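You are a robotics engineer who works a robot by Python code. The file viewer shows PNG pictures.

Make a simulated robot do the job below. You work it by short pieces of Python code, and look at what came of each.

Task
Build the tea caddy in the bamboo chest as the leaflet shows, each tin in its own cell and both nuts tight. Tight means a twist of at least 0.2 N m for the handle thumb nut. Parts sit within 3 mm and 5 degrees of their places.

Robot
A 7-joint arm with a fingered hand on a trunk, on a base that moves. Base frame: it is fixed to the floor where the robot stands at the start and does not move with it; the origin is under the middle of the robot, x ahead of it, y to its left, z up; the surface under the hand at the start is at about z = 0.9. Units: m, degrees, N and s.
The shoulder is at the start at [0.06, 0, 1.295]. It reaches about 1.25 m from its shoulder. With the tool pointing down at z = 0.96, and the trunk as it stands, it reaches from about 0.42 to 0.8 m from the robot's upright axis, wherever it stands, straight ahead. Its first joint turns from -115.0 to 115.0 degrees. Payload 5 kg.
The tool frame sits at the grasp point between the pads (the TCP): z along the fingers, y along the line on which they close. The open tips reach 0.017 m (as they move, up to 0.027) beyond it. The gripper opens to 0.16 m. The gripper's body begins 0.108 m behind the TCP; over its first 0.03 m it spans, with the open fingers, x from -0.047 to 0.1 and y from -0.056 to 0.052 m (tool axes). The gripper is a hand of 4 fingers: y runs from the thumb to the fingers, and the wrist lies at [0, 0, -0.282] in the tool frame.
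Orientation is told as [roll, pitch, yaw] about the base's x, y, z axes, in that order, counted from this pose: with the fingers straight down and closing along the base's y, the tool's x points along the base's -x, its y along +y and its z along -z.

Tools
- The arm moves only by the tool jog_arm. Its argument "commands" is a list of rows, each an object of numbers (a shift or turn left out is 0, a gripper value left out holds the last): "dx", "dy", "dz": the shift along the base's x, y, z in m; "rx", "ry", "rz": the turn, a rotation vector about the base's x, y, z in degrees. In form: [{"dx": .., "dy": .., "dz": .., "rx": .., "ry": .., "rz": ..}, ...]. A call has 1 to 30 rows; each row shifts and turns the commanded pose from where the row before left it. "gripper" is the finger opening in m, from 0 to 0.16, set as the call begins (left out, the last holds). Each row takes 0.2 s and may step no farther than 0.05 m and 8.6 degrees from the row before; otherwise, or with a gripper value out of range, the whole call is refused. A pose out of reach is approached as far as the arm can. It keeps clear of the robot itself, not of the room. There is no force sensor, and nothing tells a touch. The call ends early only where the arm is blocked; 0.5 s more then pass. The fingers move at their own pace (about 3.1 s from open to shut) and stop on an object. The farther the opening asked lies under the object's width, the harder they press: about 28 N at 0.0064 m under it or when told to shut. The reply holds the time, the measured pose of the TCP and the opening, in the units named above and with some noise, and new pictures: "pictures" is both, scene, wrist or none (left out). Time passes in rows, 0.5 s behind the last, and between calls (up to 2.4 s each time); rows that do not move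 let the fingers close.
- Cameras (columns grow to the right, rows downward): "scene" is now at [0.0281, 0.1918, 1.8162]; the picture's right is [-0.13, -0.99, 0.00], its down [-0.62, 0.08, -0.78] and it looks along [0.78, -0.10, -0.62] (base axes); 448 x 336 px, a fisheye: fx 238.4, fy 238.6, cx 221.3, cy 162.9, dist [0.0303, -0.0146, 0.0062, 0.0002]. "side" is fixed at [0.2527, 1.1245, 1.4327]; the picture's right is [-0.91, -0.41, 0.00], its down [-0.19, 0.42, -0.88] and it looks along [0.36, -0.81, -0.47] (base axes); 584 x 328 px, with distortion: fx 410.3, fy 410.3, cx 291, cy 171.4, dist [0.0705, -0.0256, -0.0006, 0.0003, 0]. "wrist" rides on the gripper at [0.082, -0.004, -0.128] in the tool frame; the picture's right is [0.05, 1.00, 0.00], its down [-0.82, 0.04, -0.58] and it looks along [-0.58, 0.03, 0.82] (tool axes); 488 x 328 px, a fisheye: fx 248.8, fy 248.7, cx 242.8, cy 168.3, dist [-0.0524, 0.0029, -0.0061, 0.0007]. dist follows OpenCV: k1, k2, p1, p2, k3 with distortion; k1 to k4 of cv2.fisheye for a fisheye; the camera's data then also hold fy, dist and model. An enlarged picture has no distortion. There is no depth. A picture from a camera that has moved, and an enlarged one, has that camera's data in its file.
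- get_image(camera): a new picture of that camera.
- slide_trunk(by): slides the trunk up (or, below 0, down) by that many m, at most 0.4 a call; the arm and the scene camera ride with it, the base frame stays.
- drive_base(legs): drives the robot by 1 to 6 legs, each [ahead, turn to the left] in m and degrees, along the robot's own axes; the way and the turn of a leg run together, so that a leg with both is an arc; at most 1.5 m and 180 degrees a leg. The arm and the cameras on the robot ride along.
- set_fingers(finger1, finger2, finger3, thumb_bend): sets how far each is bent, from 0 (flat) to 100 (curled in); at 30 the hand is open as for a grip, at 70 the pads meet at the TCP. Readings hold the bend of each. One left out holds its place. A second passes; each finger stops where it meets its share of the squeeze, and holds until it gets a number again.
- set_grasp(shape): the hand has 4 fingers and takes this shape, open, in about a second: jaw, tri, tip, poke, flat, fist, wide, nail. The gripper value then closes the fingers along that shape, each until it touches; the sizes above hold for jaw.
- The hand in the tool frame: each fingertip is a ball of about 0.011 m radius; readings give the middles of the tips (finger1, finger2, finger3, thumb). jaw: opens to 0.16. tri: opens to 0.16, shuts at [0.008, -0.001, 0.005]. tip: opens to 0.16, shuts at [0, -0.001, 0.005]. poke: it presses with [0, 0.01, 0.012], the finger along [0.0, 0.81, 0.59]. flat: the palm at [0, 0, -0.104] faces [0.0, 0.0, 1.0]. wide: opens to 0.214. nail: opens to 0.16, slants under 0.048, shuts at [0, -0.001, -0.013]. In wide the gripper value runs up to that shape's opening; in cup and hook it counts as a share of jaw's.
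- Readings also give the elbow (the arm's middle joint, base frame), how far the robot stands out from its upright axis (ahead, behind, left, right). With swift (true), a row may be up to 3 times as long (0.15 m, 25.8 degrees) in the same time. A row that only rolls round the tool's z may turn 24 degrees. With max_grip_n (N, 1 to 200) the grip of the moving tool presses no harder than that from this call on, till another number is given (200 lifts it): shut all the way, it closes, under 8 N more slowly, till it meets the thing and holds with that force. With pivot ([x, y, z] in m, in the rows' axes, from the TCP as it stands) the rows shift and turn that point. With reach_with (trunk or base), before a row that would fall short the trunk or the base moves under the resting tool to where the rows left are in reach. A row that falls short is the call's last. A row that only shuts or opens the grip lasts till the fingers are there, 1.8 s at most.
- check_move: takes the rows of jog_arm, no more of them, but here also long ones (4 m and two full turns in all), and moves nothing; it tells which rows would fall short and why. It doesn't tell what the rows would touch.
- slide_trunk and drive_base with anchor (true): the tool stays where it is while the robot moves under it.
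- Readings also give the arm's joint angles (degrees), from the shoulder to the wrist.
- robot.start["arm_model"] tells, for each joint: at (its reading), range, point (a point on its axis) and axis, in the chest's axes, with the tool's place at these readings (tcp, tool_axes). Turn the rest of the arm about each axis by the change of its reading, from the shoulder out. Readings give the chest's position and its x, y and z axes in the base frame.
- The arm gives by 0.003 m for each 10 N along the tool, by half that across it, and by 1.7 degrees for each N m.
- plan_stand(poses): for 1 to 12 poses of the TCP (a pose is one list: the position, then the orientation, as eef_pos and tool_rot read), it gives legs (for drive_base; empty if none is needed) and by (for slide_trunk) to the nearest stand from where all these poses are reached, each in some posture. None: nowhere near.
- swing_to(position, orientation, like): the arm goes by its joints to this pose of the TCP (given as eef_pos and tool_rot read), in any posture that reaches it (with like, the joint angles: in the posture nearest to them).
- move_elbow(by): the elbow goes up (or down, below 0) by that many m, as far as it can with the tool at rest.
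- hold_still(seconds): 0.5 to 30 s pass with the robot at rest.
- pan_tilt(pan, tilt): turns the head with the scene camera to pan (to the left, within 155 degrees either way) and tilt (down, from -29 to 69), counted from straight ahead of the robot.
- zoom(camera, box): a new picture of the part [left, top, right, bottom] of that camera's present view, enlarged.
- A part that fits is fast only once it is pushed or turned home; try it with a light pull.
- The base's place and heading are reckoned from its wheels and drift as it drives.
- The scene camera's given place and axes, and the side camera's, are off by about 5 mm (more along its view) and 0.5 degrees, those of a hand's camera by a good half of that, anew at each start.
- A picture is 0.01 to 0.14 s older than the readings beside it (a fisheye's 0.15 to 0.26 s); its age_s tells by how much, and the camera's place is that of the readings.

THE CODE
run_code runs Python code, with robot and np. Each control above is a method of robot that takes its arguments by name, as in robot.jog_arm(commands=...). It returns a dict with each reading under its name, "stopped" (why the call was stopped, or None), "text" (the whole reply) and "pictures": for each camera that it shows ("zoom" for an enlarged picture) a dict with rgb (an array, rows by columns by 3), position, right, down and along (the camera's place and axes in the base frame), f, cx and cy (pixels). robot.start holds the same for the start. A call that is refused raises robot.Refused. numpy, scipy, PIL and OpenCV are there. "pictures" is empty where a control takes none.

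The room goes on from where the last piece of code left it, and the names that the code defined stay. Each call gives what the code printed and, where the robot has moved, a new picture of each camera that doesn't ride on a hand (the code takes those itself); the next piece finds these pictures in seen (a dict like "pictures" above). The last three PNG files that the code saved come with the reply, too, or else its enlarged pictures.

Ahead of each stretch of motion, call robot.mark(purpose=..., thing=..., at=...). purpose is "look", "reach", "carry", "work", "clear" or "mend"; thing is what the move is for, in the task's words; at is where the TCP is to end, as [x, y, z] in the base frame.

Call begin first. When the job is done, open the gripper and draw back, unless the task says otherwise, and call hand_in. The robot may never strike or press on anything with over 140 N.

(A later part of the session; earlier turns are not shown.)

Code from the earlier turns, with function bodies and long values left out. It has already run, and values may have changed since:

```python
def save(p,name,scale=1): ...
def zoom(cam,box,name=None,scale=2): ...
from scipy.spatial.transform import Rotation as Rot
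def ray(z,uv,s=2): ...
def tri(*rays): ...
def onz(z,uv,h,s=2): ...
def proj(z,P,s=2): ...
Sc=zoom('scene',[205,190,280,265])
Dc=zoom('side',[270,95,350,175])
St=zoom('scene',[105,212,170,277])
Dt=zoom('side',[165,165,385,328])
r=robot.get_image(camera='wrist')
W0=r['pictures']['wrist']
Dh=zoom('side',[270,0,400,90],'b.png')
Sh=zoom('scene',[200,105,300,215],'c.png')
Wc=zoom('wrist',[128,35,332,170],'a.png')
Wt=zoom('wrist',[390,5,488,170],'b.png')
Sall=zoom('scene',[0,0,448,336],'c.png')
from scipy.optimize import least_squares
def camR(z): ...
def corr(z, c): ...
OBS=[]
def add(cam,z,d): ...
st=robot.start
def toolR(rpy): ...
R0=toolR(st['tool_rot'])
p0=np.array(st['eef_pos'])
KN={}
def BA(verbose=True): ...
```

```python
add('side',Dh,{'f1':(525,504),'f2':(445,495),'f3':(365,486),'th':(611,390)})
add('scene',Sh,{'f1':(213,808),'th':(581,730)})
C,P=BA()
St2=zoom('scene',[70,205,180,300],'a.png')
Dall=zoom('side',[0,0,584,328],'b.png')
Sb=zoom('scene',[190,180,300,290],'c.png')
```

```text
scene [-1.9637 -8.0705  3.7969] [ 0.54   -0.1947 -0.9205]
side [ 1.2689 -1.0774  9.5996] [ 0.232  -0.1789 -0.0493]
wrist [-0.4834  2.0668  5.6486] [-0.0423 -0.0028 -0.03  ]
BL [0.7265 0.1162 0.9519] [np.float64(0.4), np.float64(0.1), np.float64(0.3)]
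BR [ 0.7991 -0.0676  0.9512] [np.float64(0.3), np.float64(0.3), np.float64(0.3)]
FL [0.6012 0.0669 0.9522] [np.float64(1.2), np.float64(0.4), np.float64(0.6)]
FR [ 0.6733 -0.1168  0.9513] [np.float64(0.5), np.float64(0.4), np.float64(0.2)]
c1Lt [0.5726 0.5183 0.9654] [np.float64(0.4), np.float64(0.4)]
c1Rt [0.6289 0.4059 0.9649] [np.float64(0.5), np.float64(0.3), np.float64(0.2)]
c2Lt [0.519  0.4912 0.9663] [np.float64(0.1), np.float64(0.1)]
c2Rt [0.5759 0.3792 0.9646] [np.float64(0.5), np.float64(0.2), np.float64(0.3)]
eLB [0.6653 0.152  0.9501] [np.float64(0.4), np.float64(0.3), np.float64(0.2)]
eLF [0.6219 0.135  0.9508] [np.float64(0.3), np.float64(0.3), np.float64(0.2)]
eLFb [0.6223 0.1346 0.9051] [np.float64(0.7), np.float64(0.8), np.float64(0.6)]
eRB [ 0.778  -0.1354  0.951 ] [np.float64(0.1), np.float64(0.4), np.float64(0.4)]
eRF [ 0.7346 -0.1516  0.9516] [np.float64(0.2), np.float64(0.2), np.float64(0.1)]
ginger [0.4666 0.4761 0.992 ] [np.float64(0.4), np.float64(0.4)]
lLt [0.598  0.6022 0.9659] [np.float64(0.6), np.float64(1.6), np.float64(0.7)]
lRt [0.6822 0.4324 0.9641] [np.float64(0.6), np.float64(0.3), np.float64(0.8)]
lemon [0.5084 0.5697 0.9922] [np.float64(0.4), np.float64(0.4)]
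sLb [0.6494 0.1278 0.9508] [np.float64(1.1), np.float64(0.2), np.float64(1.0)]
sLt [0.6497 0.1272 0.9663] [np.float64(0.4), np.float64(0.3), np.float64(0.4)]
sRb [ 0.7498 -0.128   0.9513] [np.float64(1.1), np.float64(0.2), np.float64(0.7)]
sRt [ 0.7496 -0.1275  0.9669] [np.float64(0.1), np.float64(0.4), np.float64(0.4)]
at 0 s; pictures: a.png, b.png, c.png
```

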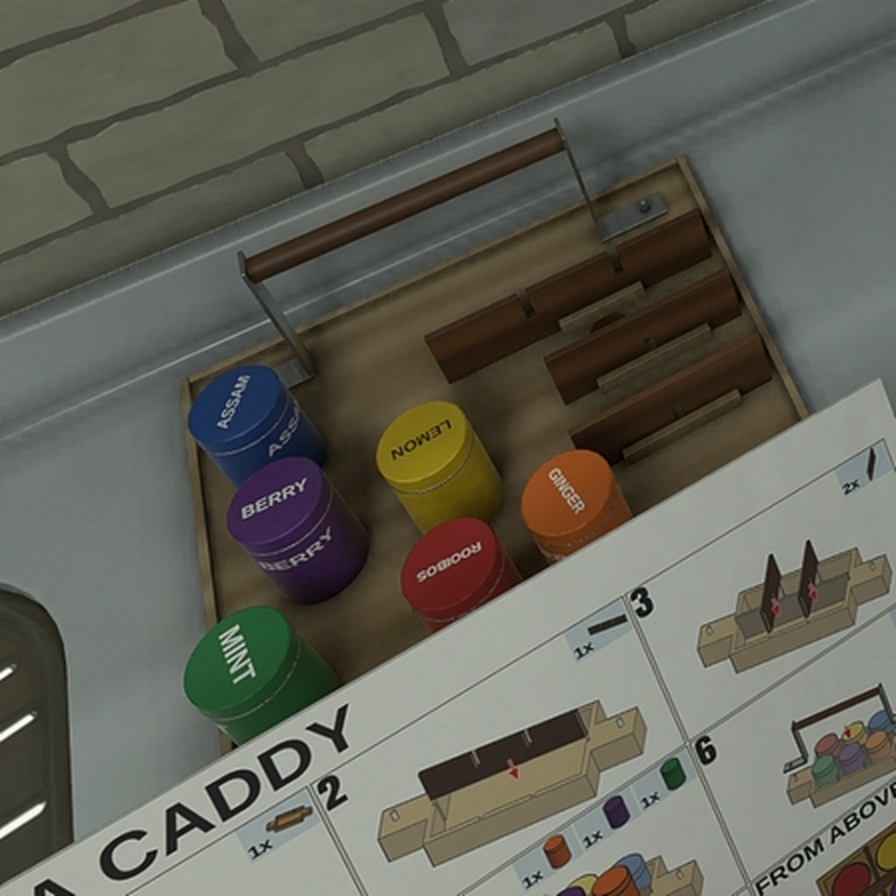

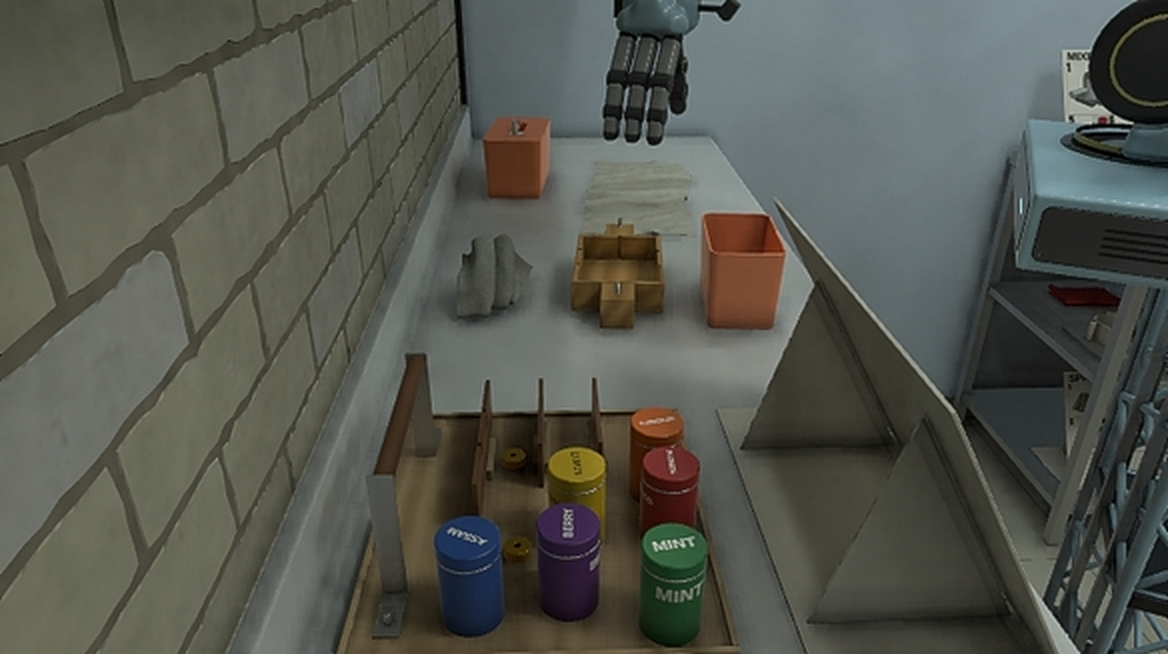

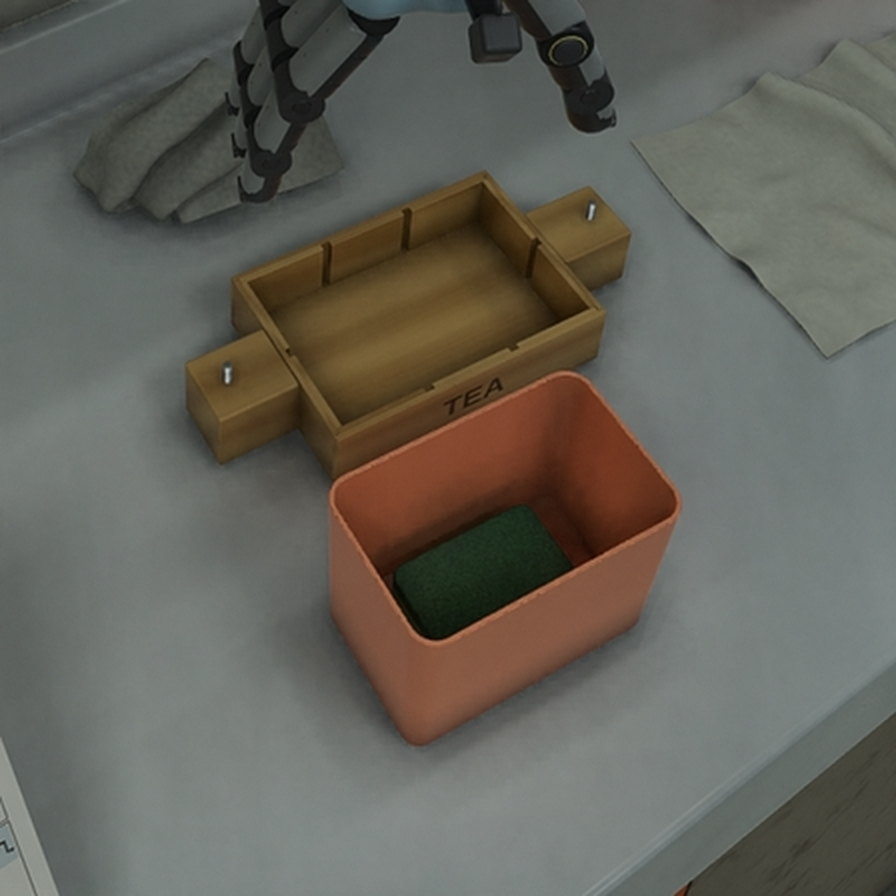

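```python
cs=lambda z:corr(z,C['scene']); cd=lambda z:corr(z,C['side']); cw=lambda z:corr(z,C['wrist'])
M={}
for n,a,b in [('blue',(236,408),(417,420)),('purple',(276,501),(620,393)),('green',(238,659),(833,437)),('yellow',(423,444),(637,273)),('red',(449,562),(826,273)),('orange',(568,492),(798,189)),
  ('hRtop',(557,120),(313,51)),('hLtop',(241,254),(241,296)),('hRpin',(644,207),(355,212))]:
    p,e=tri(ray(cs(St2),a),ray(cd(Dt),b)); M[n]=p; print(n,p,e)
p,e=tri(ray(cs(St2),(882,379)),ray(cd(Dall),(777,199))); print('leaf top R',p,e); M['leafR']=p
Sl=zoom('scene',[65,285,135,336])
p,e=tri(ray(cs(Sl),(28,495)),ray(cd(Dall),(950,405))); print('leaf top L',p,e); M['leafL']=p
for n,a,b in [('binBL',(333,490),(712,252)),('binBR',(570,373),(704,216)),('binFR',(680,500),(768,215)),('binFL',(432,643),(783,254))]:
    p,e=tri(ray(cs(Sb),a),ray(cd(Dall),b)); M[n]=p; print(n,p,e)
print('nutA',tri(ray(cd(Dt),(517,435)),ray(cw(Wt),(845,678))))
print('nutB',onz(cd(Dt),(508,254),0.92))
# counter directions
a=onz(cs(Sb),(896,655),0.903);b=onz(cs(Sb),(585,896),0.903); print('front edge',a,b,np.degrees(np.arctan2(*(b-a)[[1,0]]))-90)
print('counter far front corner',onz(cd(Dall),(711,136),0.903),'far back',onz(cd(Dall),(472,138),0.903))
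for uv in [(300,545),(410,300),(440,215)]: print('back edge',onz(cd(Dall),uv,0.903))
```

```text
blue [0.5454 0.693  0.9915] [0.0015 0.0015]
purple [0.4807 0.646  0.9923] [0.0004 0.0004]
green [0.3946 0.6351 0.9919] [0.0008 0.0008]
yellow [0.5077 0.5701 0.9922] [0.0011 0.0011]
red [0.4327 0.535  0.9923] [0.0002 0.0002]
orange [0.4668 0.4759 0.9919] [0.0003 0.0003]
hRtop [0.7113 0.5214 1.0378] [0.0033 0.0033]
hLtop [0.6211 0.7013 1.0374] [0.0032 0.0032]
hRpin [0.7206 0.4873 0.9181] [0.0032 0.0032]
leaf top R [0.4171 0.2712 1.1626] [0.0014 0.0014]
leaf top L [0.2272 0.6406 1.1658] [0.0024 0.0024]
binBL [0.53   0.0838 1.0171] [0.0012 0.0012]
binBR [ 0.5869 -0.0616  1.0158] [0.0003 0.0003]
binFR [ 0.4985 -0.097   1.0198] [0.002 0.002]
binFL [0.4417 0.0479 1.0161] [0.0005 0.0005]
nutA (array([0.5468, 0.6161, 0.923 ]), array([0., 0.]))
nutB [0.6195 0.4919 0.92  ]
front edge [ 0.4621 -0.2301  0.903 ] [ 0.3613 -0.0226  0.903 ] 25.90861302374755
counter far front corner [ 0.8498 -1.0102  0.903 ] far back [ 1.4122 -0.7332  0.903 ]
back edge [0.744  0.6799 0.903 ]
back edge [0.9699 0.1791 0.903 ]
back edge [ 1.1478 -0.1764  0.903 ]
at 0 s; pictures: 027_zoom.png
```

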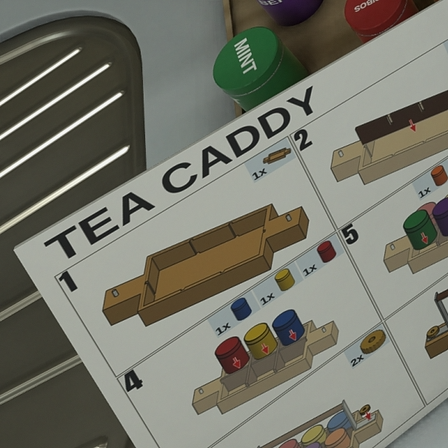

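```python
TH=np.radians(26); nv=np.array([np.cos(TH),np.sin(TH),0]); tv=np.array([-np.sin(TH),np.cos(TH),0])
def nt(p): return np.array([p@nv,p@tv,p[2]])
for k,v in M.items(): print(k,nt(v))
for k,v in P.items(): print(k,nt(v))
tw=nt(np.array([0.8498,-1.0102,0.903]))[1]
for uv in [(795,0),(720,160),(645,310)]:
    o,d=ray(cs(Sall),uv); p=o+d*(tw-o@tv)/(d@tv); print('cab corner',nt(p))
for nn in [0.6,0.62,0.65]:
  for uv in [(0,445),(355,380),(502,353),(597,300)]:
    o,d=ray(cs(Sall),uv); p=o+d*(nn-o@nv)/(d@nv); print(nn,'cab bottom',nt(p))
print('wrist now',nt(p0+[0,0,.282]),'elbow',nt(np.array(st['elbow'])))
```

```text
blue [0.794  0.3838 0.9915]
purple [0.7152 0.3699 0.9923]
green [0.6331 0.3979 0.9919]
yellow [0.7062 0.2898 0.9922]
red [0.6235 0.2912 0.9923]
orange [0.6282 0.2231 0.9919]
hRtop [0.8678 0.1568 1.0378]
hLtop [0.8657 0.3581 1.0374]
hRpin [0.8612 0.1221 0.9181]
leafR [0.4938 0.0609 1.1626]
leafL [0.485  0.4762 1.1658]
binBL [ 0.5131 -0.157   1.0171]
binBR [ 0.5005 -0.3127  1.0158]
binFR [ 0.4056 -0.3057  1.0198]
binFL [ 0.418  -0.1505  1.0161]
BL [ 0.7039 -0.214   0.9519]
BR [ 0.6886 -0.4111  0.9512]
FL [ 0.5697 -0.2034  0.9522]
FR [ 0.5539 -0.4001  0.9513]
c1Lt [0.7418 0.2148 0.9654]
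c1Rt [0.7432 0.0891 0.9649]
c2Lt [0.6818 0.2139 0.9663]
c2Rt [0.6839 0.0884 0.9646]
eLB [ 0.6646 -0.155   0.9501]
eLF [ 0.6182 -0.1513  0.9508]
eLFb [ 0.6183 -0.1519  0.9051]
eRB [ 0.6399 -0.4627  0.951 ]
eRF [ 0.5938 -0.4583  0.9516]
ginger [0.6281 0.2234 0.992 ]
lLt [0.8015 0.2791 0.9659]
lRt [0.8027 0.0896 0.9641]
lemon [0.7066 0.2892 0.9922]
sLb [ 0.6396 -0.1698  0.9508]
sLt [ 0.6397 -0.1705  0.9663]
sRb [ 0.6178 -0.4438  0.9513]
sRt [ 0.6179 -0.4432  0.9669]
cab corner [ 0.6186 -1.2805  2.442 ]
cab corner [ 0.6087 -1.2805  2.1736]
cab corner [ 0.6112 -1.2805  1.7361]
0.6 cab bottom [0.6    0.5189 1.6546]
0.6 cab bottom [0.6    0.0838 1.6564]
0.6 cab bottom [ 0.6    -0.3508  1.6584]
0.6 cab bottom [ 0.6    -0.7891  1.7835]
0.62 cab bottom [0.62   0.5339 1.6478]
0.62 cab bottom [0.62   0.0808 1.6496]
0.62 cab bottom [ 0.62   -0.3718  1.6517]
0.62 cab bottom [ 0.62   -0.8283  1.782 ]
0.65 cab bottom [0.65   0.5564 1.6375]
0.65 cab bottom [0.65   0.0762 1.6395]
0.65 cab bottom [ 0.65   -0.4034  1.6417]
0.65 cab bottom [ 0.65   -0.8871  1.7797]
wrist now [ 0.5855 -0.2558  1.4613] elbow [ 0.2328 -0.1558  1.7471]
at 0 s; pictures: none, as the robot has not moved
```

```python
def onplane(z,uv,p,n,s=2):
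    o,d=ray(z,uv,s); return o+d*((p-o)@n)/(d@n)
for uv in [(132,443),(135,449),(180,531),(667,292),(641,208),(305,365),(319,356),(325,412),(341,404),(383,415),(533,342),(391,440)]:
    print(uv,nt(onplane(cs(St),uv,P['lRt']-0.002*nv,nv)))
for uv in [(355,485),(396,572),(720,402),(541,452),(557,446)]:
    print('c1',uv,nt(onplane(cs(St),uv,P['c1Rt']-0.002*nv,nv)))
D1=zoom('side',[238,183,305,250],'a.png')
D2=zoom('scene',[135,218,165,248],'b.png')
D3=zoom('scene',[166,270,192,296],'c.png')
```

```text
(132, 443) [0.8007 0.2784 0.9672]
(135, 449) [0.8007 0.2785 0.9634]
(180, 531) [0.8007 0.2788 0.9076]
(667, 292) [0.8007 0.0902 0.9111]
(641, 208) [0.8007 0.0903 0.9674]
(305, 365) [0.8007 0.2182 0.9663]
(319, 356) [0.8007 0.2128 0.9676]
(325, 412) [0.8007 0.2189 0.9355]
(341, 404) [0.8007 0.2129 0.9358]
(383, 415) [0.8007 0.2015 0.9184]
(533, 342) [0.8007 0.1432 0.9193]
(391, 440) [0.8007 0.2025 0.9017]
c1 (355, 485) [0.7412 0.2147 0.9669]
c1 (396, 572) [0.7412 0.2148 0.9072]
c1 (720, 402) [0.7412 0.0893 0.9115]
c1 (541, 452) [0.7412 0.1549 0.9346]
c1 (557, 446) [0.7412 0.149  0.9335]
at 0 s; pictures: a.png, b.png, c.png
```

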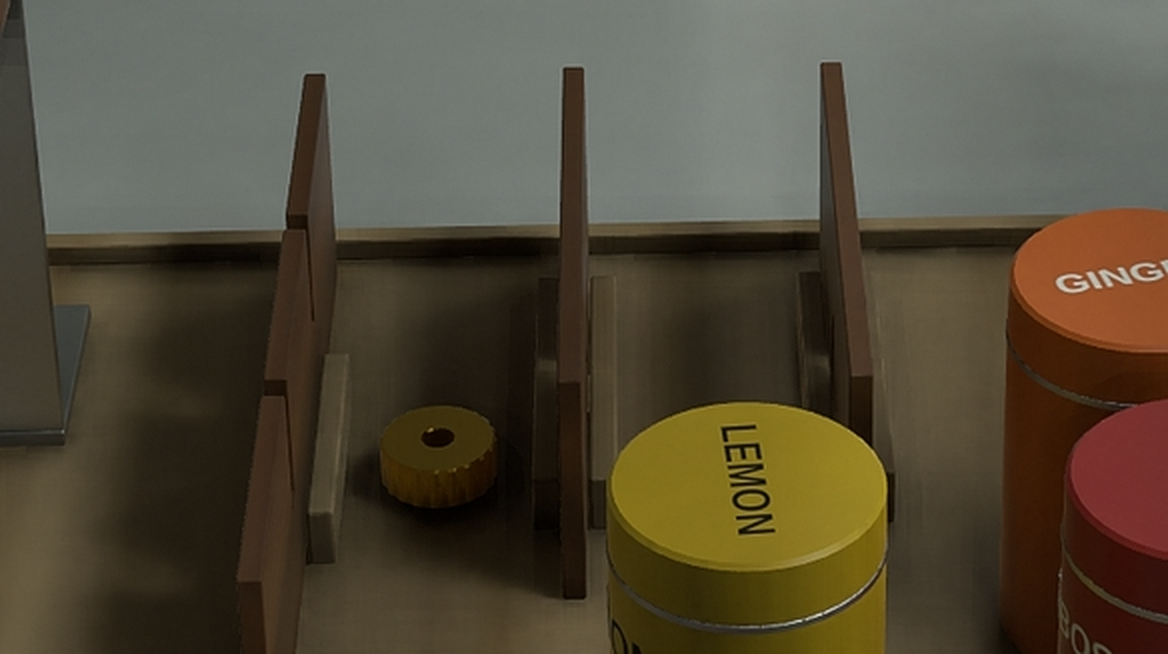

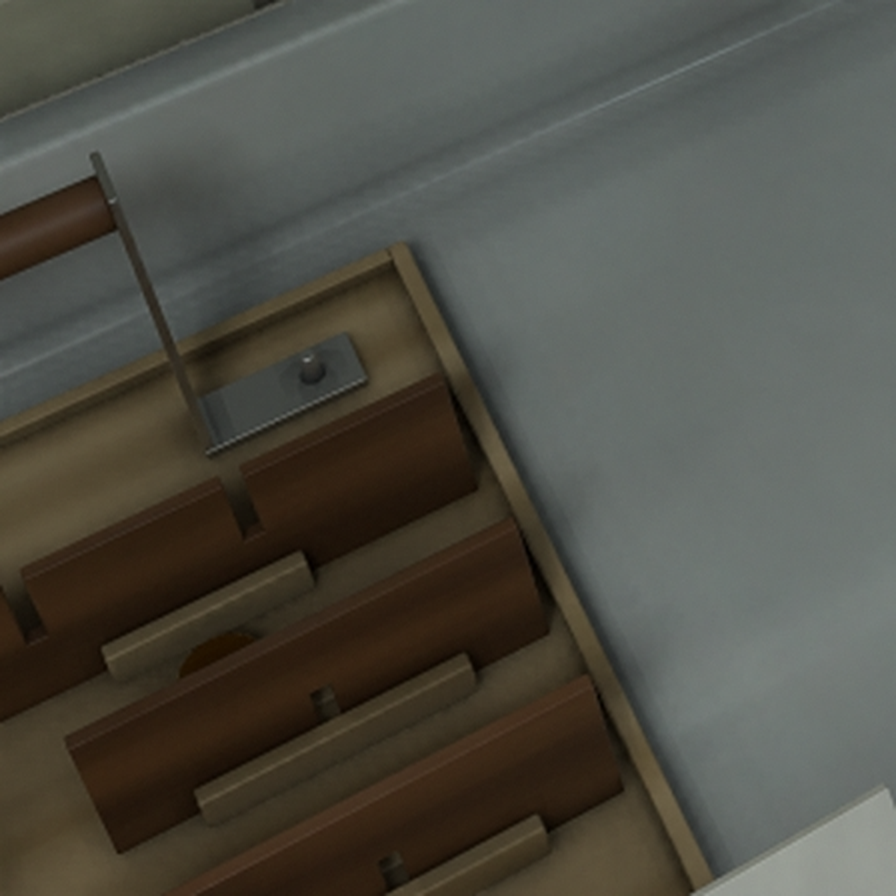

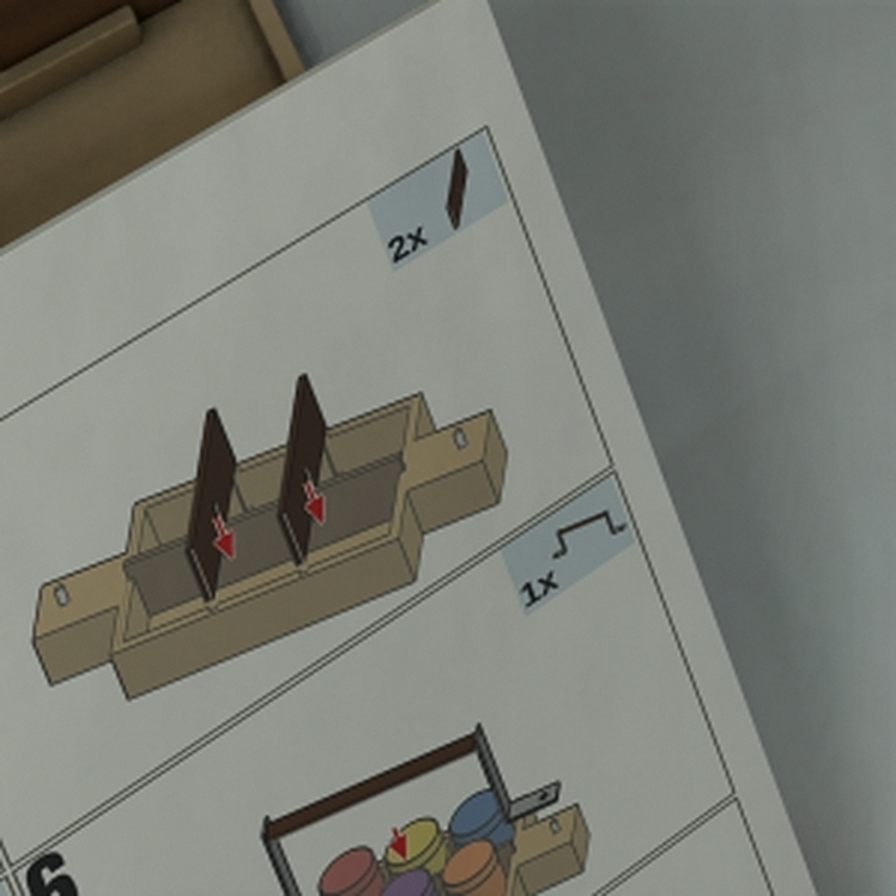

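```python
def totool(p,R=R0,o=p0): return R.T@(p-o)
for n,a,b in [('pip',(263,723),(585,307)),('dip',(228,786),(564,432)),('tpip',(557,659),(637,245)),('tdip',(585,712),(644,335))]:
    p,e=tri(ray(cs(Sh),a),ray(cd(Dh),b)); print(n,totool(p),e)
for n,uv in [('tpip',(168,372)),('tdip',(188,290))]:
    print(n,'wrist',totool(onplane(W0,uv,p0+R0@np.array([0.013,0,0]),R0[:,0])))
for n,uv in [('pip',(850,300)),('dip',(800,230))]:
    print(n,'wrist',totool(onplane(W0,uv,p0+R0@np.array([0.043,0,0]),R0[:,0])))
print('base', totool(onplane(cs(Sh),(340,622),p0+R0@np.array([0.043,0,0]),R0[:,0])))
def NT(n,t,z): return n*nv+t*tv+np.array([0,0,z])
def rows_to(p_from,R_from,p_to,R_to):
    d=p_to-p_from; rv=Rot.from_matrix(R_to@R_from.T).as_rotvec(degrees=True)
    return dict(dx=d[0],dy=d[1],dz=d[2],rx=rv[0],ry=rv[1],rz=rv[2])
def YR(y): return toolR([0,0,y])
for name,p,y in [('long',NT(.802,.184,.957),-64),('blue',NT(.794,.384,.98),-64),('green',NT(.633,.398,.98),0),('handle',NT(.866,.258,1.03),-64),('nutA',NT(.761,.314,.915),26)]:
    pm=p.copy();pm[2]=1.1
    r=robot.check_move(commands=[rows_to(p0,R0,pm,YR(y)),rows_to(pm,YR(y),p,YR(y))]); print(name,p,r['text'])
```

```text
pip [ 0.0417  0.0705 -0.0575] [0.0008 0.0008]
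dip [ 0.041   0.0851 -0.0182] [0.0009 0.0009]
tpip [ 0.0145 -0.0689 -0.056 ] [0.001 0.001]
tdip [ 0.0136 -0.0875 -0.0192] [0.0009 0.0009]
tpip wrist [ 0.013  -0.078  -0.0515]
tdip wrist [ 0.013  -0.0935 -0.0129]
pip wrist [ 0.043   0.0785 -0.0532]
dip wrist [ 0.043   0.0897 -0.0122]
base [ 0.043   0.0401 -0.1166]
long [0.6402 0.517  0.957 ] every row is in reach
fingertips at the last pose, as now bent (base frame): [[0.707, 0.583, 0.95], [0.72, 0.556, 0.951], [0.734, 0.529, 0.951], [0.557, 0.476, 0.954]]
blue [0.5453 0.6932 0.98  ] every row is in reach
fingertips at the last pose, as now bent (base frame): [[0.612, 0.759, 0.973], [0.626, 0.732, 0.974], [0.639, 0.705, 0.974], [0.462, 0.652, 0.977]]
green [0.3945 0.6352 0.98  ] every row is in reach
fingertips at the last pose, as now bent (base frame): [[0.364, 0.724, 0.973], [0.394, 0.724, 0.974], [0.424, 0.724, 0.974], [0.394, 0.542, 0.977]]
handle [0.6653 0.6115 1.03  ] every row is in reach
fingertips at the last pose, as now bent (base frame): [[0.732, 0.677, 1.023], [0.746, 0.65, 1.024], [0.759, 0.623, 1.024], [0.582, 0.57, 1.027]]
nutA [0.5463 0.6158 0.915 ] every row is in reach
fingertips at the last pose, as now bent (base frame): [[0.479, 0.683, 0.908], [0.506, 0.696, 0.909], [0.533, 0.709, 0.909], [0.586, 0.532, 0.912]]
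at 0 s; pictures: scene, side
```

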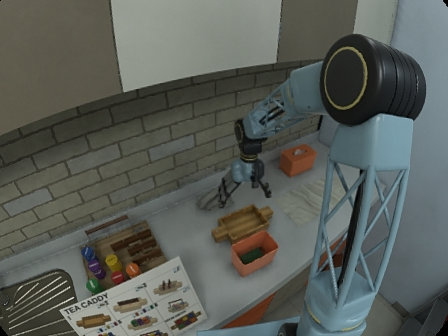

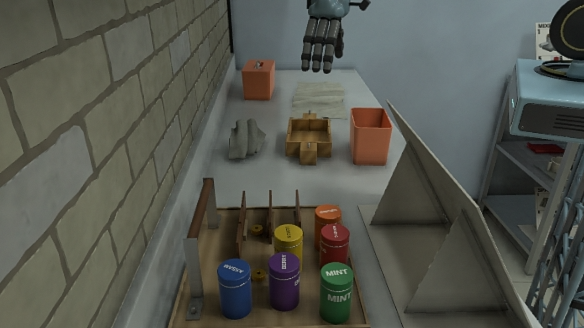

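```python
from scipy.spatial.transform import Slerp
CMD={'p':p0.copy(),'R':YR(0)}
LOG=[]
def path_rows(wps,v=0.04,w=7.5,blend=0.04,ease=True,vend=None):
    # wps: list of (p,R); rounded corners, eased ends
    Ps=[CMD['p']]+[np.array(a,float) for a,_ in wps]; Rs=[CMD['R']]+[b for _,b in wps]
    sl=Slerp(np.arange(len(Ps)),Rot.from_matrix(np.array(Rs)))
    u=np.linspace(0,len(Ps)-1,200*(len(Ps)-1)+1)
    X=np.stack([np.interp(u,np.arange(len(Ps)),np.array(Ps)[:,k]) for k in range(3)],1)
    for i in range(1,len(Ps)-1):
        la=np.linalg.norm(Ps[i]-Ps[i-1]); lb=np.linalg.norm(Ps[i+1]-Ps[i])
        if min(la,lb)<1e-4: continue
        b=min(blend,.45*la,.45*lb); ua=i-b/la; ub=i+b/lb
        A=Ps[i]+(Ps[i-1]-Ps[i])*b/la; B=Ps[i]+(Ps[i+1]-Ps[i])*b/lb
        m=(u>=ua)&(u<=ub); s=np.where(u[m]<=i,.5*(u[m]-ua)/(i-ua),.5+.5*(u[m]-i)/(ub-i))[:,None]
        X[m]=(1-s)**2*A+2*s*(1-s)*Ps[i]+s**2*B
    RR=sl(u); dl=np.linalg.norm(np.diff(X,axis=0),axis=1); da=np.degrees((RR[1:]*RR[:-1].inv()).magnitude())
    c=np.r_[0,np.cumsum(np.maximum(np.maximum(dl/v,da/w),1e-9))]; T=c[-1]
    if ease and T>1.5:
        n=int(np.ceil(T+1.2)); wt=np.ones(n); wt[0]=.5; wt[-1]=.3
        if n>4: wt[-2]=.7; n+=0
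        while T/wt.sum()>1.0: wt=np.insert(wt,1,1.0)
    else: wt=np.ones(max(1,int(np.ceil(T-1e-6))))
    cc=np.cumsum(wt)/wt.sum()*T; uu=np.clip(np.interp(cc,c,u),0,u[-1])
    rows=[];pp=Ps[0];Rp=Rs[0]
    for x in uu:
        p=np.array([np.interp(x,u,X[:,k]) for k in range(3)]); R=sl(x).as_matrix()
        rows.append({k:float(val) for k,val in rows_to(pp,Rp,p,R).items()}); pp,Rp=p,R
    return rows
def status(r):
    pm=np.array(r['eef_pos']); Rm=toolR(r['tool_rot'])
    print('t',r['time'],'stopped',r['stopped'],'ntz',nt(pm),'err mm',(pm-CMD['p'])*1000,'rot err',Rot.from_matrix(Rm@CMD['R'].T).as_rotvec(degrees=True),'w',r['width'],'bend',r['bend'])
    print('  joints',r['joint angles'],'elbow ntz',nt(np.array(r['elbow'])))
    LOG.append((dict(CMD),{k:v for k,v in r.items() if k!='pictures'}))
def run(rows,**kw):
    r=None
    for i in range(0,len(rows),30):
        part=rows[i:i+30]
        r=robot.jog_arm(commands=part,**kw)
        for q in part:
            CMD['p']=CMD['p']+np.array([q.get('dx',0),q.get('dy',0),q.get('dz',0)])
            CMD['R']=Rot.from_rotvec([q.get('rx',0),q.get('ry',0),q.get('rz',0)],degrees=True).as_matrix()@CMD['R']
        if r['stopped']: print(r['text']); break
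    status(r); return r
def go(wps,v=0.04,w=7.5,blend=0.04,ease=True,**kw): return run(path_rows(wps,v,w,blend,ease),**kw)
def mark(purpose,thing,at): robot.mark(purpose=purpose,thing=thing,at=[round(float(x),4) for x in at])
def tilt(R,axis,deg): return Rot.from_rotvec(np.array(axis)*deg,degrees=True).as_matrix()@R
Rl=tilt(YR(-64),tv,-4)
print(Rl[:,2]@nv)
pg=NT(.802-.003,.196,.959)
ph=pg-Rl[:,2]*0.10
mark('reach','long divider',pg)
r=go([(NT(.76,.02,1.15),tilt(YR(-45),tv,-3)),(ph,Rl)],gripper=0.024,blend=0.1)
print(r['fingertips'])
Wa=robot.get_image(camera='wrist')['pictures']['wrist']; save(Wa,'a.png',2)
Da=zoom('side',[150,60,370,290],'b.png')
```

```text
0.0697564737441253
t 3.5 stopped None ntz [0.7913 0.1956 1.0588] err mm [-0.446  -0.6643  0.0436] rot err [-0.1338  0.0457  0.2999] w 0.0241 bend [65.0, 65.0, 65.0, 64.0]
  joints [-39.9, 44.8, 5.0, 87.7, -6.7, 44.1, 21.7] elbow ntz [0.4226 0.0696 1.6191]
[[0.0295, 0.0203, 0.0064], [-0.0009, 0.0221, 0.0061], [-0.0297, 0.0221, 0.0054], [-0.0003, -0.0228, 0.0023]]
at 4 s; pictures: scene, side, a.png, b.png
```

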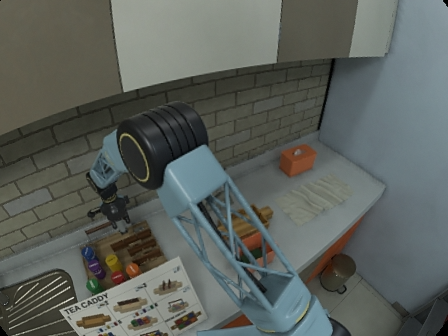

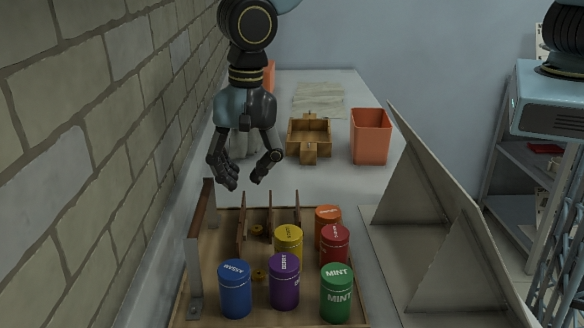

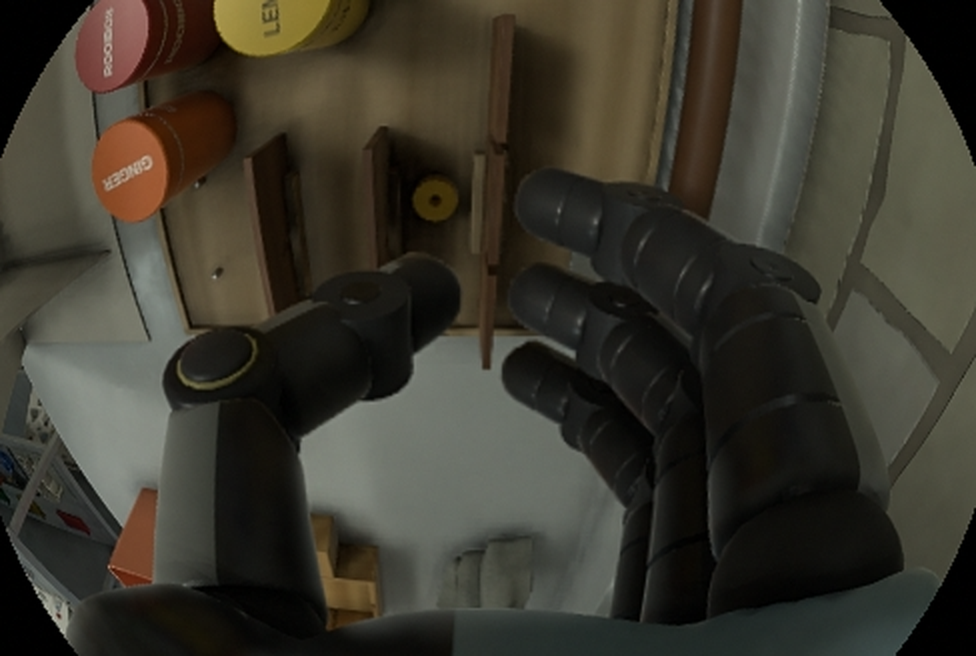

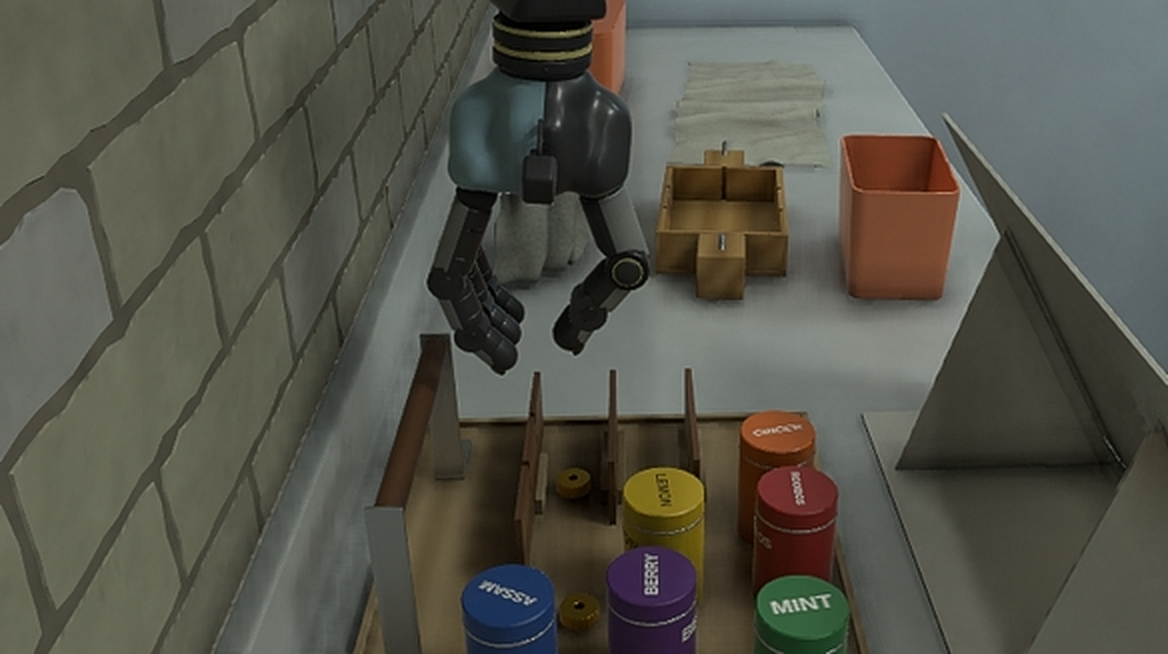

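```python
r1=r; p1=np.array(r['eef_pos']); R1=toolR(r['tool_rot'])
Df=zoom('side',[185,95,305,200],'a.png')
Wa1=zoom('wrist',[160,0,380,200],'b.png')
Wa2=zoom('wrist',[20,0,200,180],'c.png')
```

```text
at 4 s; pictures: a.png, b.png, c.png
```

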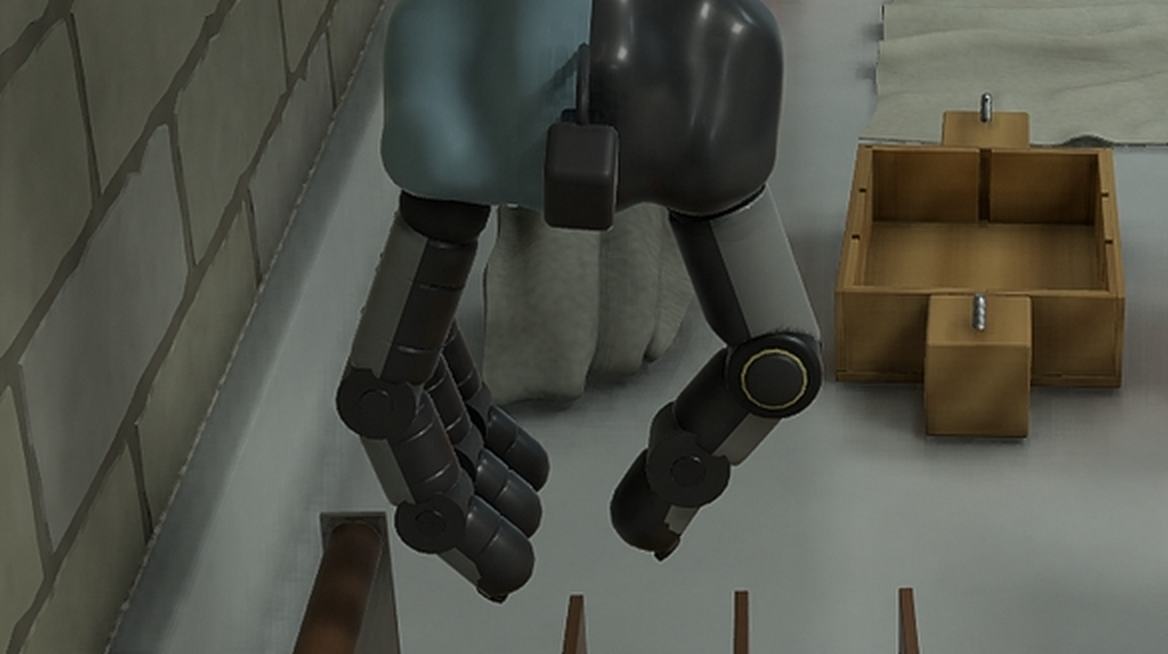

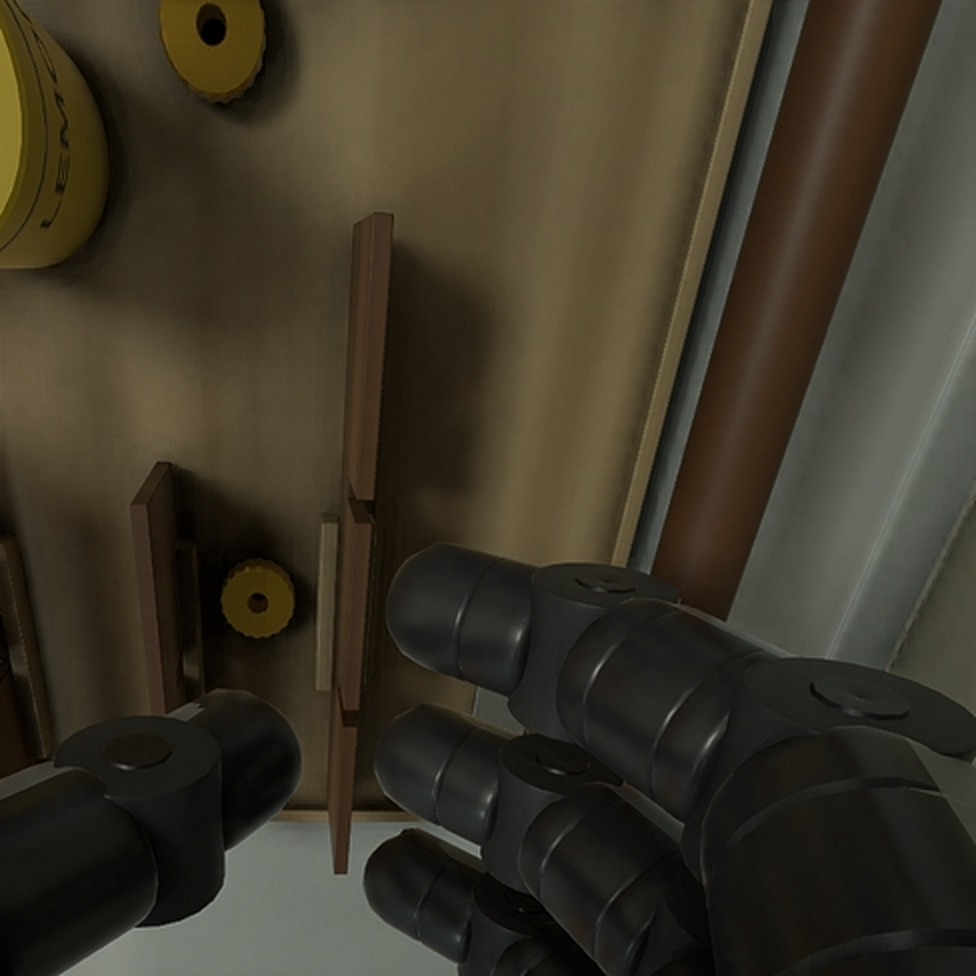

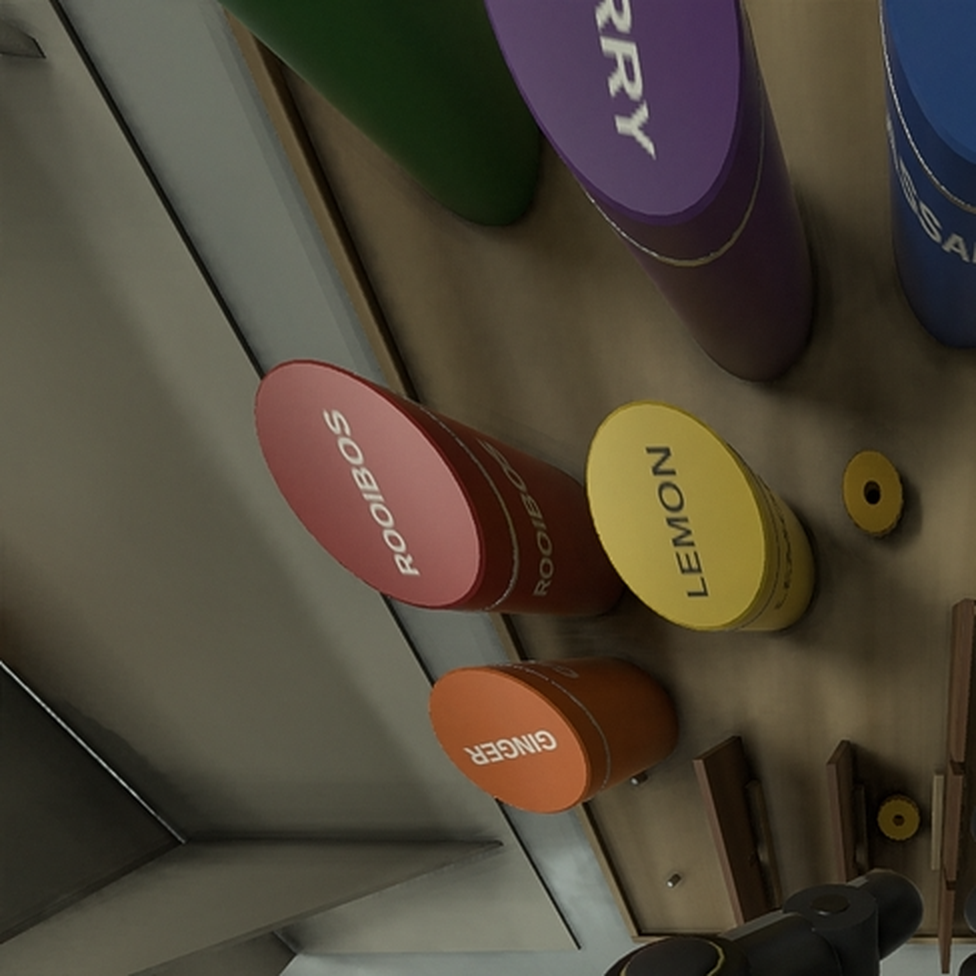

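```python
for z in (Wa,Wa1,Wa2): print(z['position'],z['along'],z['right'])
add('wrist',Wa1,{'lLt':(384,213),'lRt':(341,873),'c1Lt':(140,505),'nutB':(258,602),'nutA':(211,24),'f1b':(447,608),'f2b':(429,760),'f3b':(412,883),'thb':(243,752)})
add('wrist',Wa2,{'c2Lt':(700,761),'c1Lt':(831,768),'nutA':(872,492),'nutB':(898,819)})
OBS[:]=[o for o in OBS if not(o[1] is Dt and o[2] in('lRt','lLt','c1Rt','c2Rt'))]
add('side',D1,{'lRt':(316,75),'lLt':(250,582),'c1Rt':(574,68),'c1Lt':(570,382),'c2Rt':(831,63),'c2Lt':(861,376),'nutB':(437,436)})
add('side',Dt,{'nutA':(517,435)}); add('wrist',Wt,{'nutA':(845,678)})
add('side',Df,{'f1b':(501,562),'f2b':(511,512),'f3b':(519,466),'thb':(644,515)})
for i,n in enumerate(['f1b','f2b','f3b','thb']): KN[n]=p1+R1@np.array(r1['fingertips'][i])
C,P=BA()
for k in ['lLt','lRt','c1Lt','c1Rt','c2Lt','c2Rt','nutA','nutB']: print(k,nt(P[k]))
for c,z,n,uv in OBS:
    if n in KN:
        o,d=ray(corr(z,C[c]),uv); v=KN[n]-o; print(c,n,(R1 if n.endswith('b') else R0).T@(v-d*(v@d))*1000)
for uv in [(337,402),(396,525),(398,212),(375,402),(428,523),(501,562),(497,602)]:
    print('finger',uv,totool(onplane(cd(Df),uv,p1+R1@np.array([0.04,0,0]),R1[:,0]),R1,p1))
for uv in [(823,376),(731,478),(775,380),(688,469),(660,559)]:
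    print('thumb',uv,totool(onplane(cd(Df),uv,p1+R1@np.array([0.01,0,0]),R1[:,0]),R1,p1))
for uv in [(320,513),(386,513),(354,540)]: print('handle',nt(onplane(cd(Df),uv,NT(.86,.157,1.03),tv)))
```

```text
[0.5783 0.5917 1.1864] [ 0.3303 -0.4805 -0.8123] [0.8711 0.4866 0.0663]
[0.5783 0.5917 1.1864] [ 0.3303 -0.4805 -0.8123] [0.8711 0.4866 0.0663]
[0.5783 0.5917 1.1864] [ 0.3303 -0.4805 -0.8123] [0.8711 0.4866 0.0663]
scene [-1.6574 -4.338  -3.69  ] [ 0.8609 -0.2913 -0.7959]
side [ 2.7158  0.4664 -0.2064] [ 0.2222 -0.4038  0.3703]
wrist [1.4351 3.6993 4.455 ] [-0.0706 -0.072  -0.0454]
BL [0.7285 0.1182 0.9514] [np.float64(0.5), np.float64(0.2), np.float64(0.3)]
BR [ 0.8018 -0.0669  0.9506] [np.float64(0.3), np.float64(0.2), np.float64(0.2)]
FL [0.6023 0.0687 0.9507] [np.float64(1.2), np.float64(0.5), np.float64(0.6)]
FR [ 0.6752 -0.1167  0.9495] [np.float64(0.5), np.float64(0.5), np.float64(0.1)]
c1Lt [0.5737 0.5231 0.9643] [np.float64(0.6), np.float64(0.3), np.float64(0.4), np.float64(1.2), np.float64(0.6)]
c1Rt [0.63   0.4098 0.9644] [np.float64(0.4), np.float64(0.4), np.float64(0.2)]
c2Lt [0.52   0.4967 0.9641] [np.float64(0.4), np.float64(0.8), np.float64(0.5), np.float64(0.5)]
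c2Rt [0.5767 0.383  0.964 ] [np.float64(0.3), np.float64(0.2), np.float64(0.2)]
eLB [0.6668 0.1544 0.9493] [np.float64(0.5), np.float64(0.4), np.float64(0.3)]
eLF [0.6232 0.1373 0.9497] [np.float64(0.5), np.float64(0.3), np.float64(0.4)]
eLFb [0.6238 0.137  0.9036] [np.float64(0.9), np.float64(0.7), np.float64(0.6)]
eRB [ 0.7806 -0.1353  0.95  ] [np.float64(0.1), np.float64(0.4), np.float64(0.4)]
eRF [ 0.7369 -0.1518  0.9501] [np.float64(0.3), np.float64(0.3), np.float64(0.1)]
ginger [0.4664 0.4806 0.9911] [np.float64(0.5), np.float64(0.5)]
lLt [0.5991 0.6077 0.9654] [np.float64(0.6), np.float64(0.5), np.float64(0.3), np.float64(1.2)]
lRt [0.6837 0.4364 0.9639] [np.float64(0.9), np.float64(1.1), np.float64(0.3), np.float64(0.5)]
lemon [0.5085 0.5748 0.9917] [np.float64(0.5), np.float64(0.5)]
nutA [0.5478 0.6219 0.9221] [np.float64(0.2), np.float64(0.2), np.float64(0.4), np.float64(0.4)]
nutB [0.6184 0.5008 0.9233] [np.float64(0.2), np.float64(0.2), np.float64(0.1)]
sLb [0.6508 0.13   0.9499] [np.float64(1.2), np.float64(0.2), np.float64(1.0)]
sLt [0.6511 0.1294 0.9655] [np.float64(0.3), np.float64(0.3), np.float64(0.2)]
sRb [ 0.7522 -0.128   0.95  ] [np.float64(1.1), np.float64(0.2), np.float64(0.8)]
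sRt [ 0.752  -0.1275  0.9658] [np.float64(0.1), np.float64(0.3), np.float64(0.3)]
lLt [0.8048 0.2836 0.9654]
lRt [0.8058 0.0925 0.9639]
c1Lt [0.7449 0.2187 0.9643]
c1Rt [0.7459 0.0922 0.9644]
c2Lt [0.6851 0.2184 0.9641]
c2Rt [0.6862 0.0914 0.964 ]
nutA [0.7649 0.3188 0.9221]
nutB [0.7753 0.179  0.9233]
side f1 [-0.0026 -0.1323 -0.521 ]
side f2 [0.1977 0.0075 0.328 ]
side f3 [0.5256 0.027  0.9645]
side th [-0.0899  0.0172 -0.0567]
scene f1 [ 0.3026 -1.9685  0.0412]
scene th [-0.373   0.2229 -0.2628]
wrist f1b [-0.3863  0.6271 -0.2352]
wrist f2b [ 0.0555  2.0045 -0.2899]
wrist f3b [1.4513 2.3614 0.817 ]
wrist thb [-0.9125 -6.3893 -1.2753]
side f1b [-0.1236 -1.2888  0.0049]
side f2b [0.1841 0.7268 0.213 ]
side f3b [0.387  0.6633 0.6272]
side thb [-1.1344 -2.806  -1.9042]
finger (337, 402) [ 0.04    0.0669 -0.0503]
finger (396, 525) [ 0.04    0.0511 -0.0108]
finger (398, 212) [ 0.04    0.048  -0.1094]
finger (375, 402) [ 0.04    0.0561 -0.0507]
finger (428, 523) [ 0.04    0.0418 -0.0118]
finger (501, 562) [0.04   0.0206 0.0005]
finger (497, 602) [0.04   0.0219 0.0143]
thumb (823, 376) [ 0.01   -0.0729 -0.0504]
thumb (731, 478) [ 0.01   -0.0466 -0.0147]
thumb (775, 380) [ 0.01   -0.0586 -0.0484]
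thumb (688, 469) [ 0.01   -0.0334 -0.0173]
thumb (660, 559) [ 0.01   -0.0255  0.0145]
handle [0.8805 0.157  1.0354]
handle [0.859  0.157  1.0348]
handle [0.8704 0.157  1.025 ]
at 4 s; pictures: none, as the robot has not moved
```

```python
def ytan(z,uv,Pt,R,o):
    # tool y of the silhouette ray where it passes the point
    oo,d=ray(z,uv); q=oo+d*((Pt-oo)@d); return totool(q,R,o)
for cc,lab in [(np.zeros(6),'raw'),(C['wrist'],'fit')]:
    z=corr(Wa1,cc)
    print(lab,[ytan(z,uv,KN[n],R1,p1)*1000 for uv,n in [((386,605),'f1b'),((374,757),'f2b'),((363,882),'f3b'),((301,755),'thb')]])
    print('  divider top',totool(onz(z,(384,213),.9645),R1,p1),totool(onz(z,(341,873),.9645),R1,p1), nt(onz(z,(384,213),.9645)),nt(onz(z,(341,873),.9645)))
    print('  bar',[nt(onz(z,uv,1.026)) for uv in [(806,0),(939,0),(655,560),(730,610)]])
z=cd(Df)
print('side',[ytan(z,uv,KN[n],R1,p1)*1000 for uv,n in [((535,565),'f1b'),((543,513),'f2b'),((550,467),'f3b'),((610,512),'thb')]])
```

```text
raw [array([34.1996,  7.7048,  9.0396]), array([2.4056, 7.9656, 9.1587]), array([-28.9877,   7.8068,   7.1306]), array([ 4.2913, -6.826 ,  5.4415])]
  divider top [0.0943 0.0063 0.0948] [-0.0976  0.0065  0.0951] [0.8035 0.2898 0.9645] [0.8048 0.0979 0.9645]
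  bar [array([0.8576, 0.3152, 1.026 ]), array([0.8782, 0.3166, 1.026 ]), array([0.8591, 0.2327, 1.026 ]), array([0.8794, 0.2225, 1.026 ])]
fit [array([29.6342,  8.9733,  7.3168]), array([-1.1674,  9.1915,  6.958 ]), array([-31.6356,   9.0284,   4.8288]), array([ 0.6404, -5.2064,  3.3784])]
  divider top [0.0884 0.0076 0.0949] [-0.1025  0.0078  0.0952] [0.8049 0.2839 0.9645] [0.8061 0.093  0.9645]
  bar [array([0.8585, 0.3091, 1.026 ]), array([0.8788, 0.3105, 1.026 ]), array([0.86  , 0.2273, 1.026 ]), array([0.8801, 0.2173, 1.026 ])]
side [array([29.2443, 11.4413,  7.2392]), array([-1.7038, 11.5048,  6.1699]), array([-30.6947,  11.5711,   5.0357]), array([ 1.0098, -9.4439,  3.4818])]
at 4 s; pictures: none, as the robot has not moved
```

```python
Wf=zoom('wrist',[200,75,300,215],'a.png')
Df2=zoom('side',[215,150,285,200],'b.png')
print({k:v for k,v in Wf.items() if k!='rgb'});print({k:v for k,v in Df2.items() if k!='rgb'});print(Wa1['f'],Df['f'])
```

```text
{'position': array([0.5783, 0.5917, 1.1864]), 'right': array([0.8711, 0.4866, 0.0663]), 'down': array([ 0.3635, -0.7296,  0.5793]), 'along': array([ 0.3303, -0.4805, -0.8123]), 'f': 812.9, 'cx': 217.5, 'cy': 329.9, 'age_s': 0.212}
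{'position': array([0.2527, 1.1245, 1.4327]), 'right': array([-0.912 , -0.4102,  0.    ]), 'down': array([-0.1911,  0.4247, -0.8849]), 'along': array([ 0.363 , -0.807 , -0.4657]), 'f': 2685.9, 'cx': 559.8, 'cy': 140.0, 'age_s': 0.034}
388.7 1281.8
at 4 s; pictures: a.png, b.png
```

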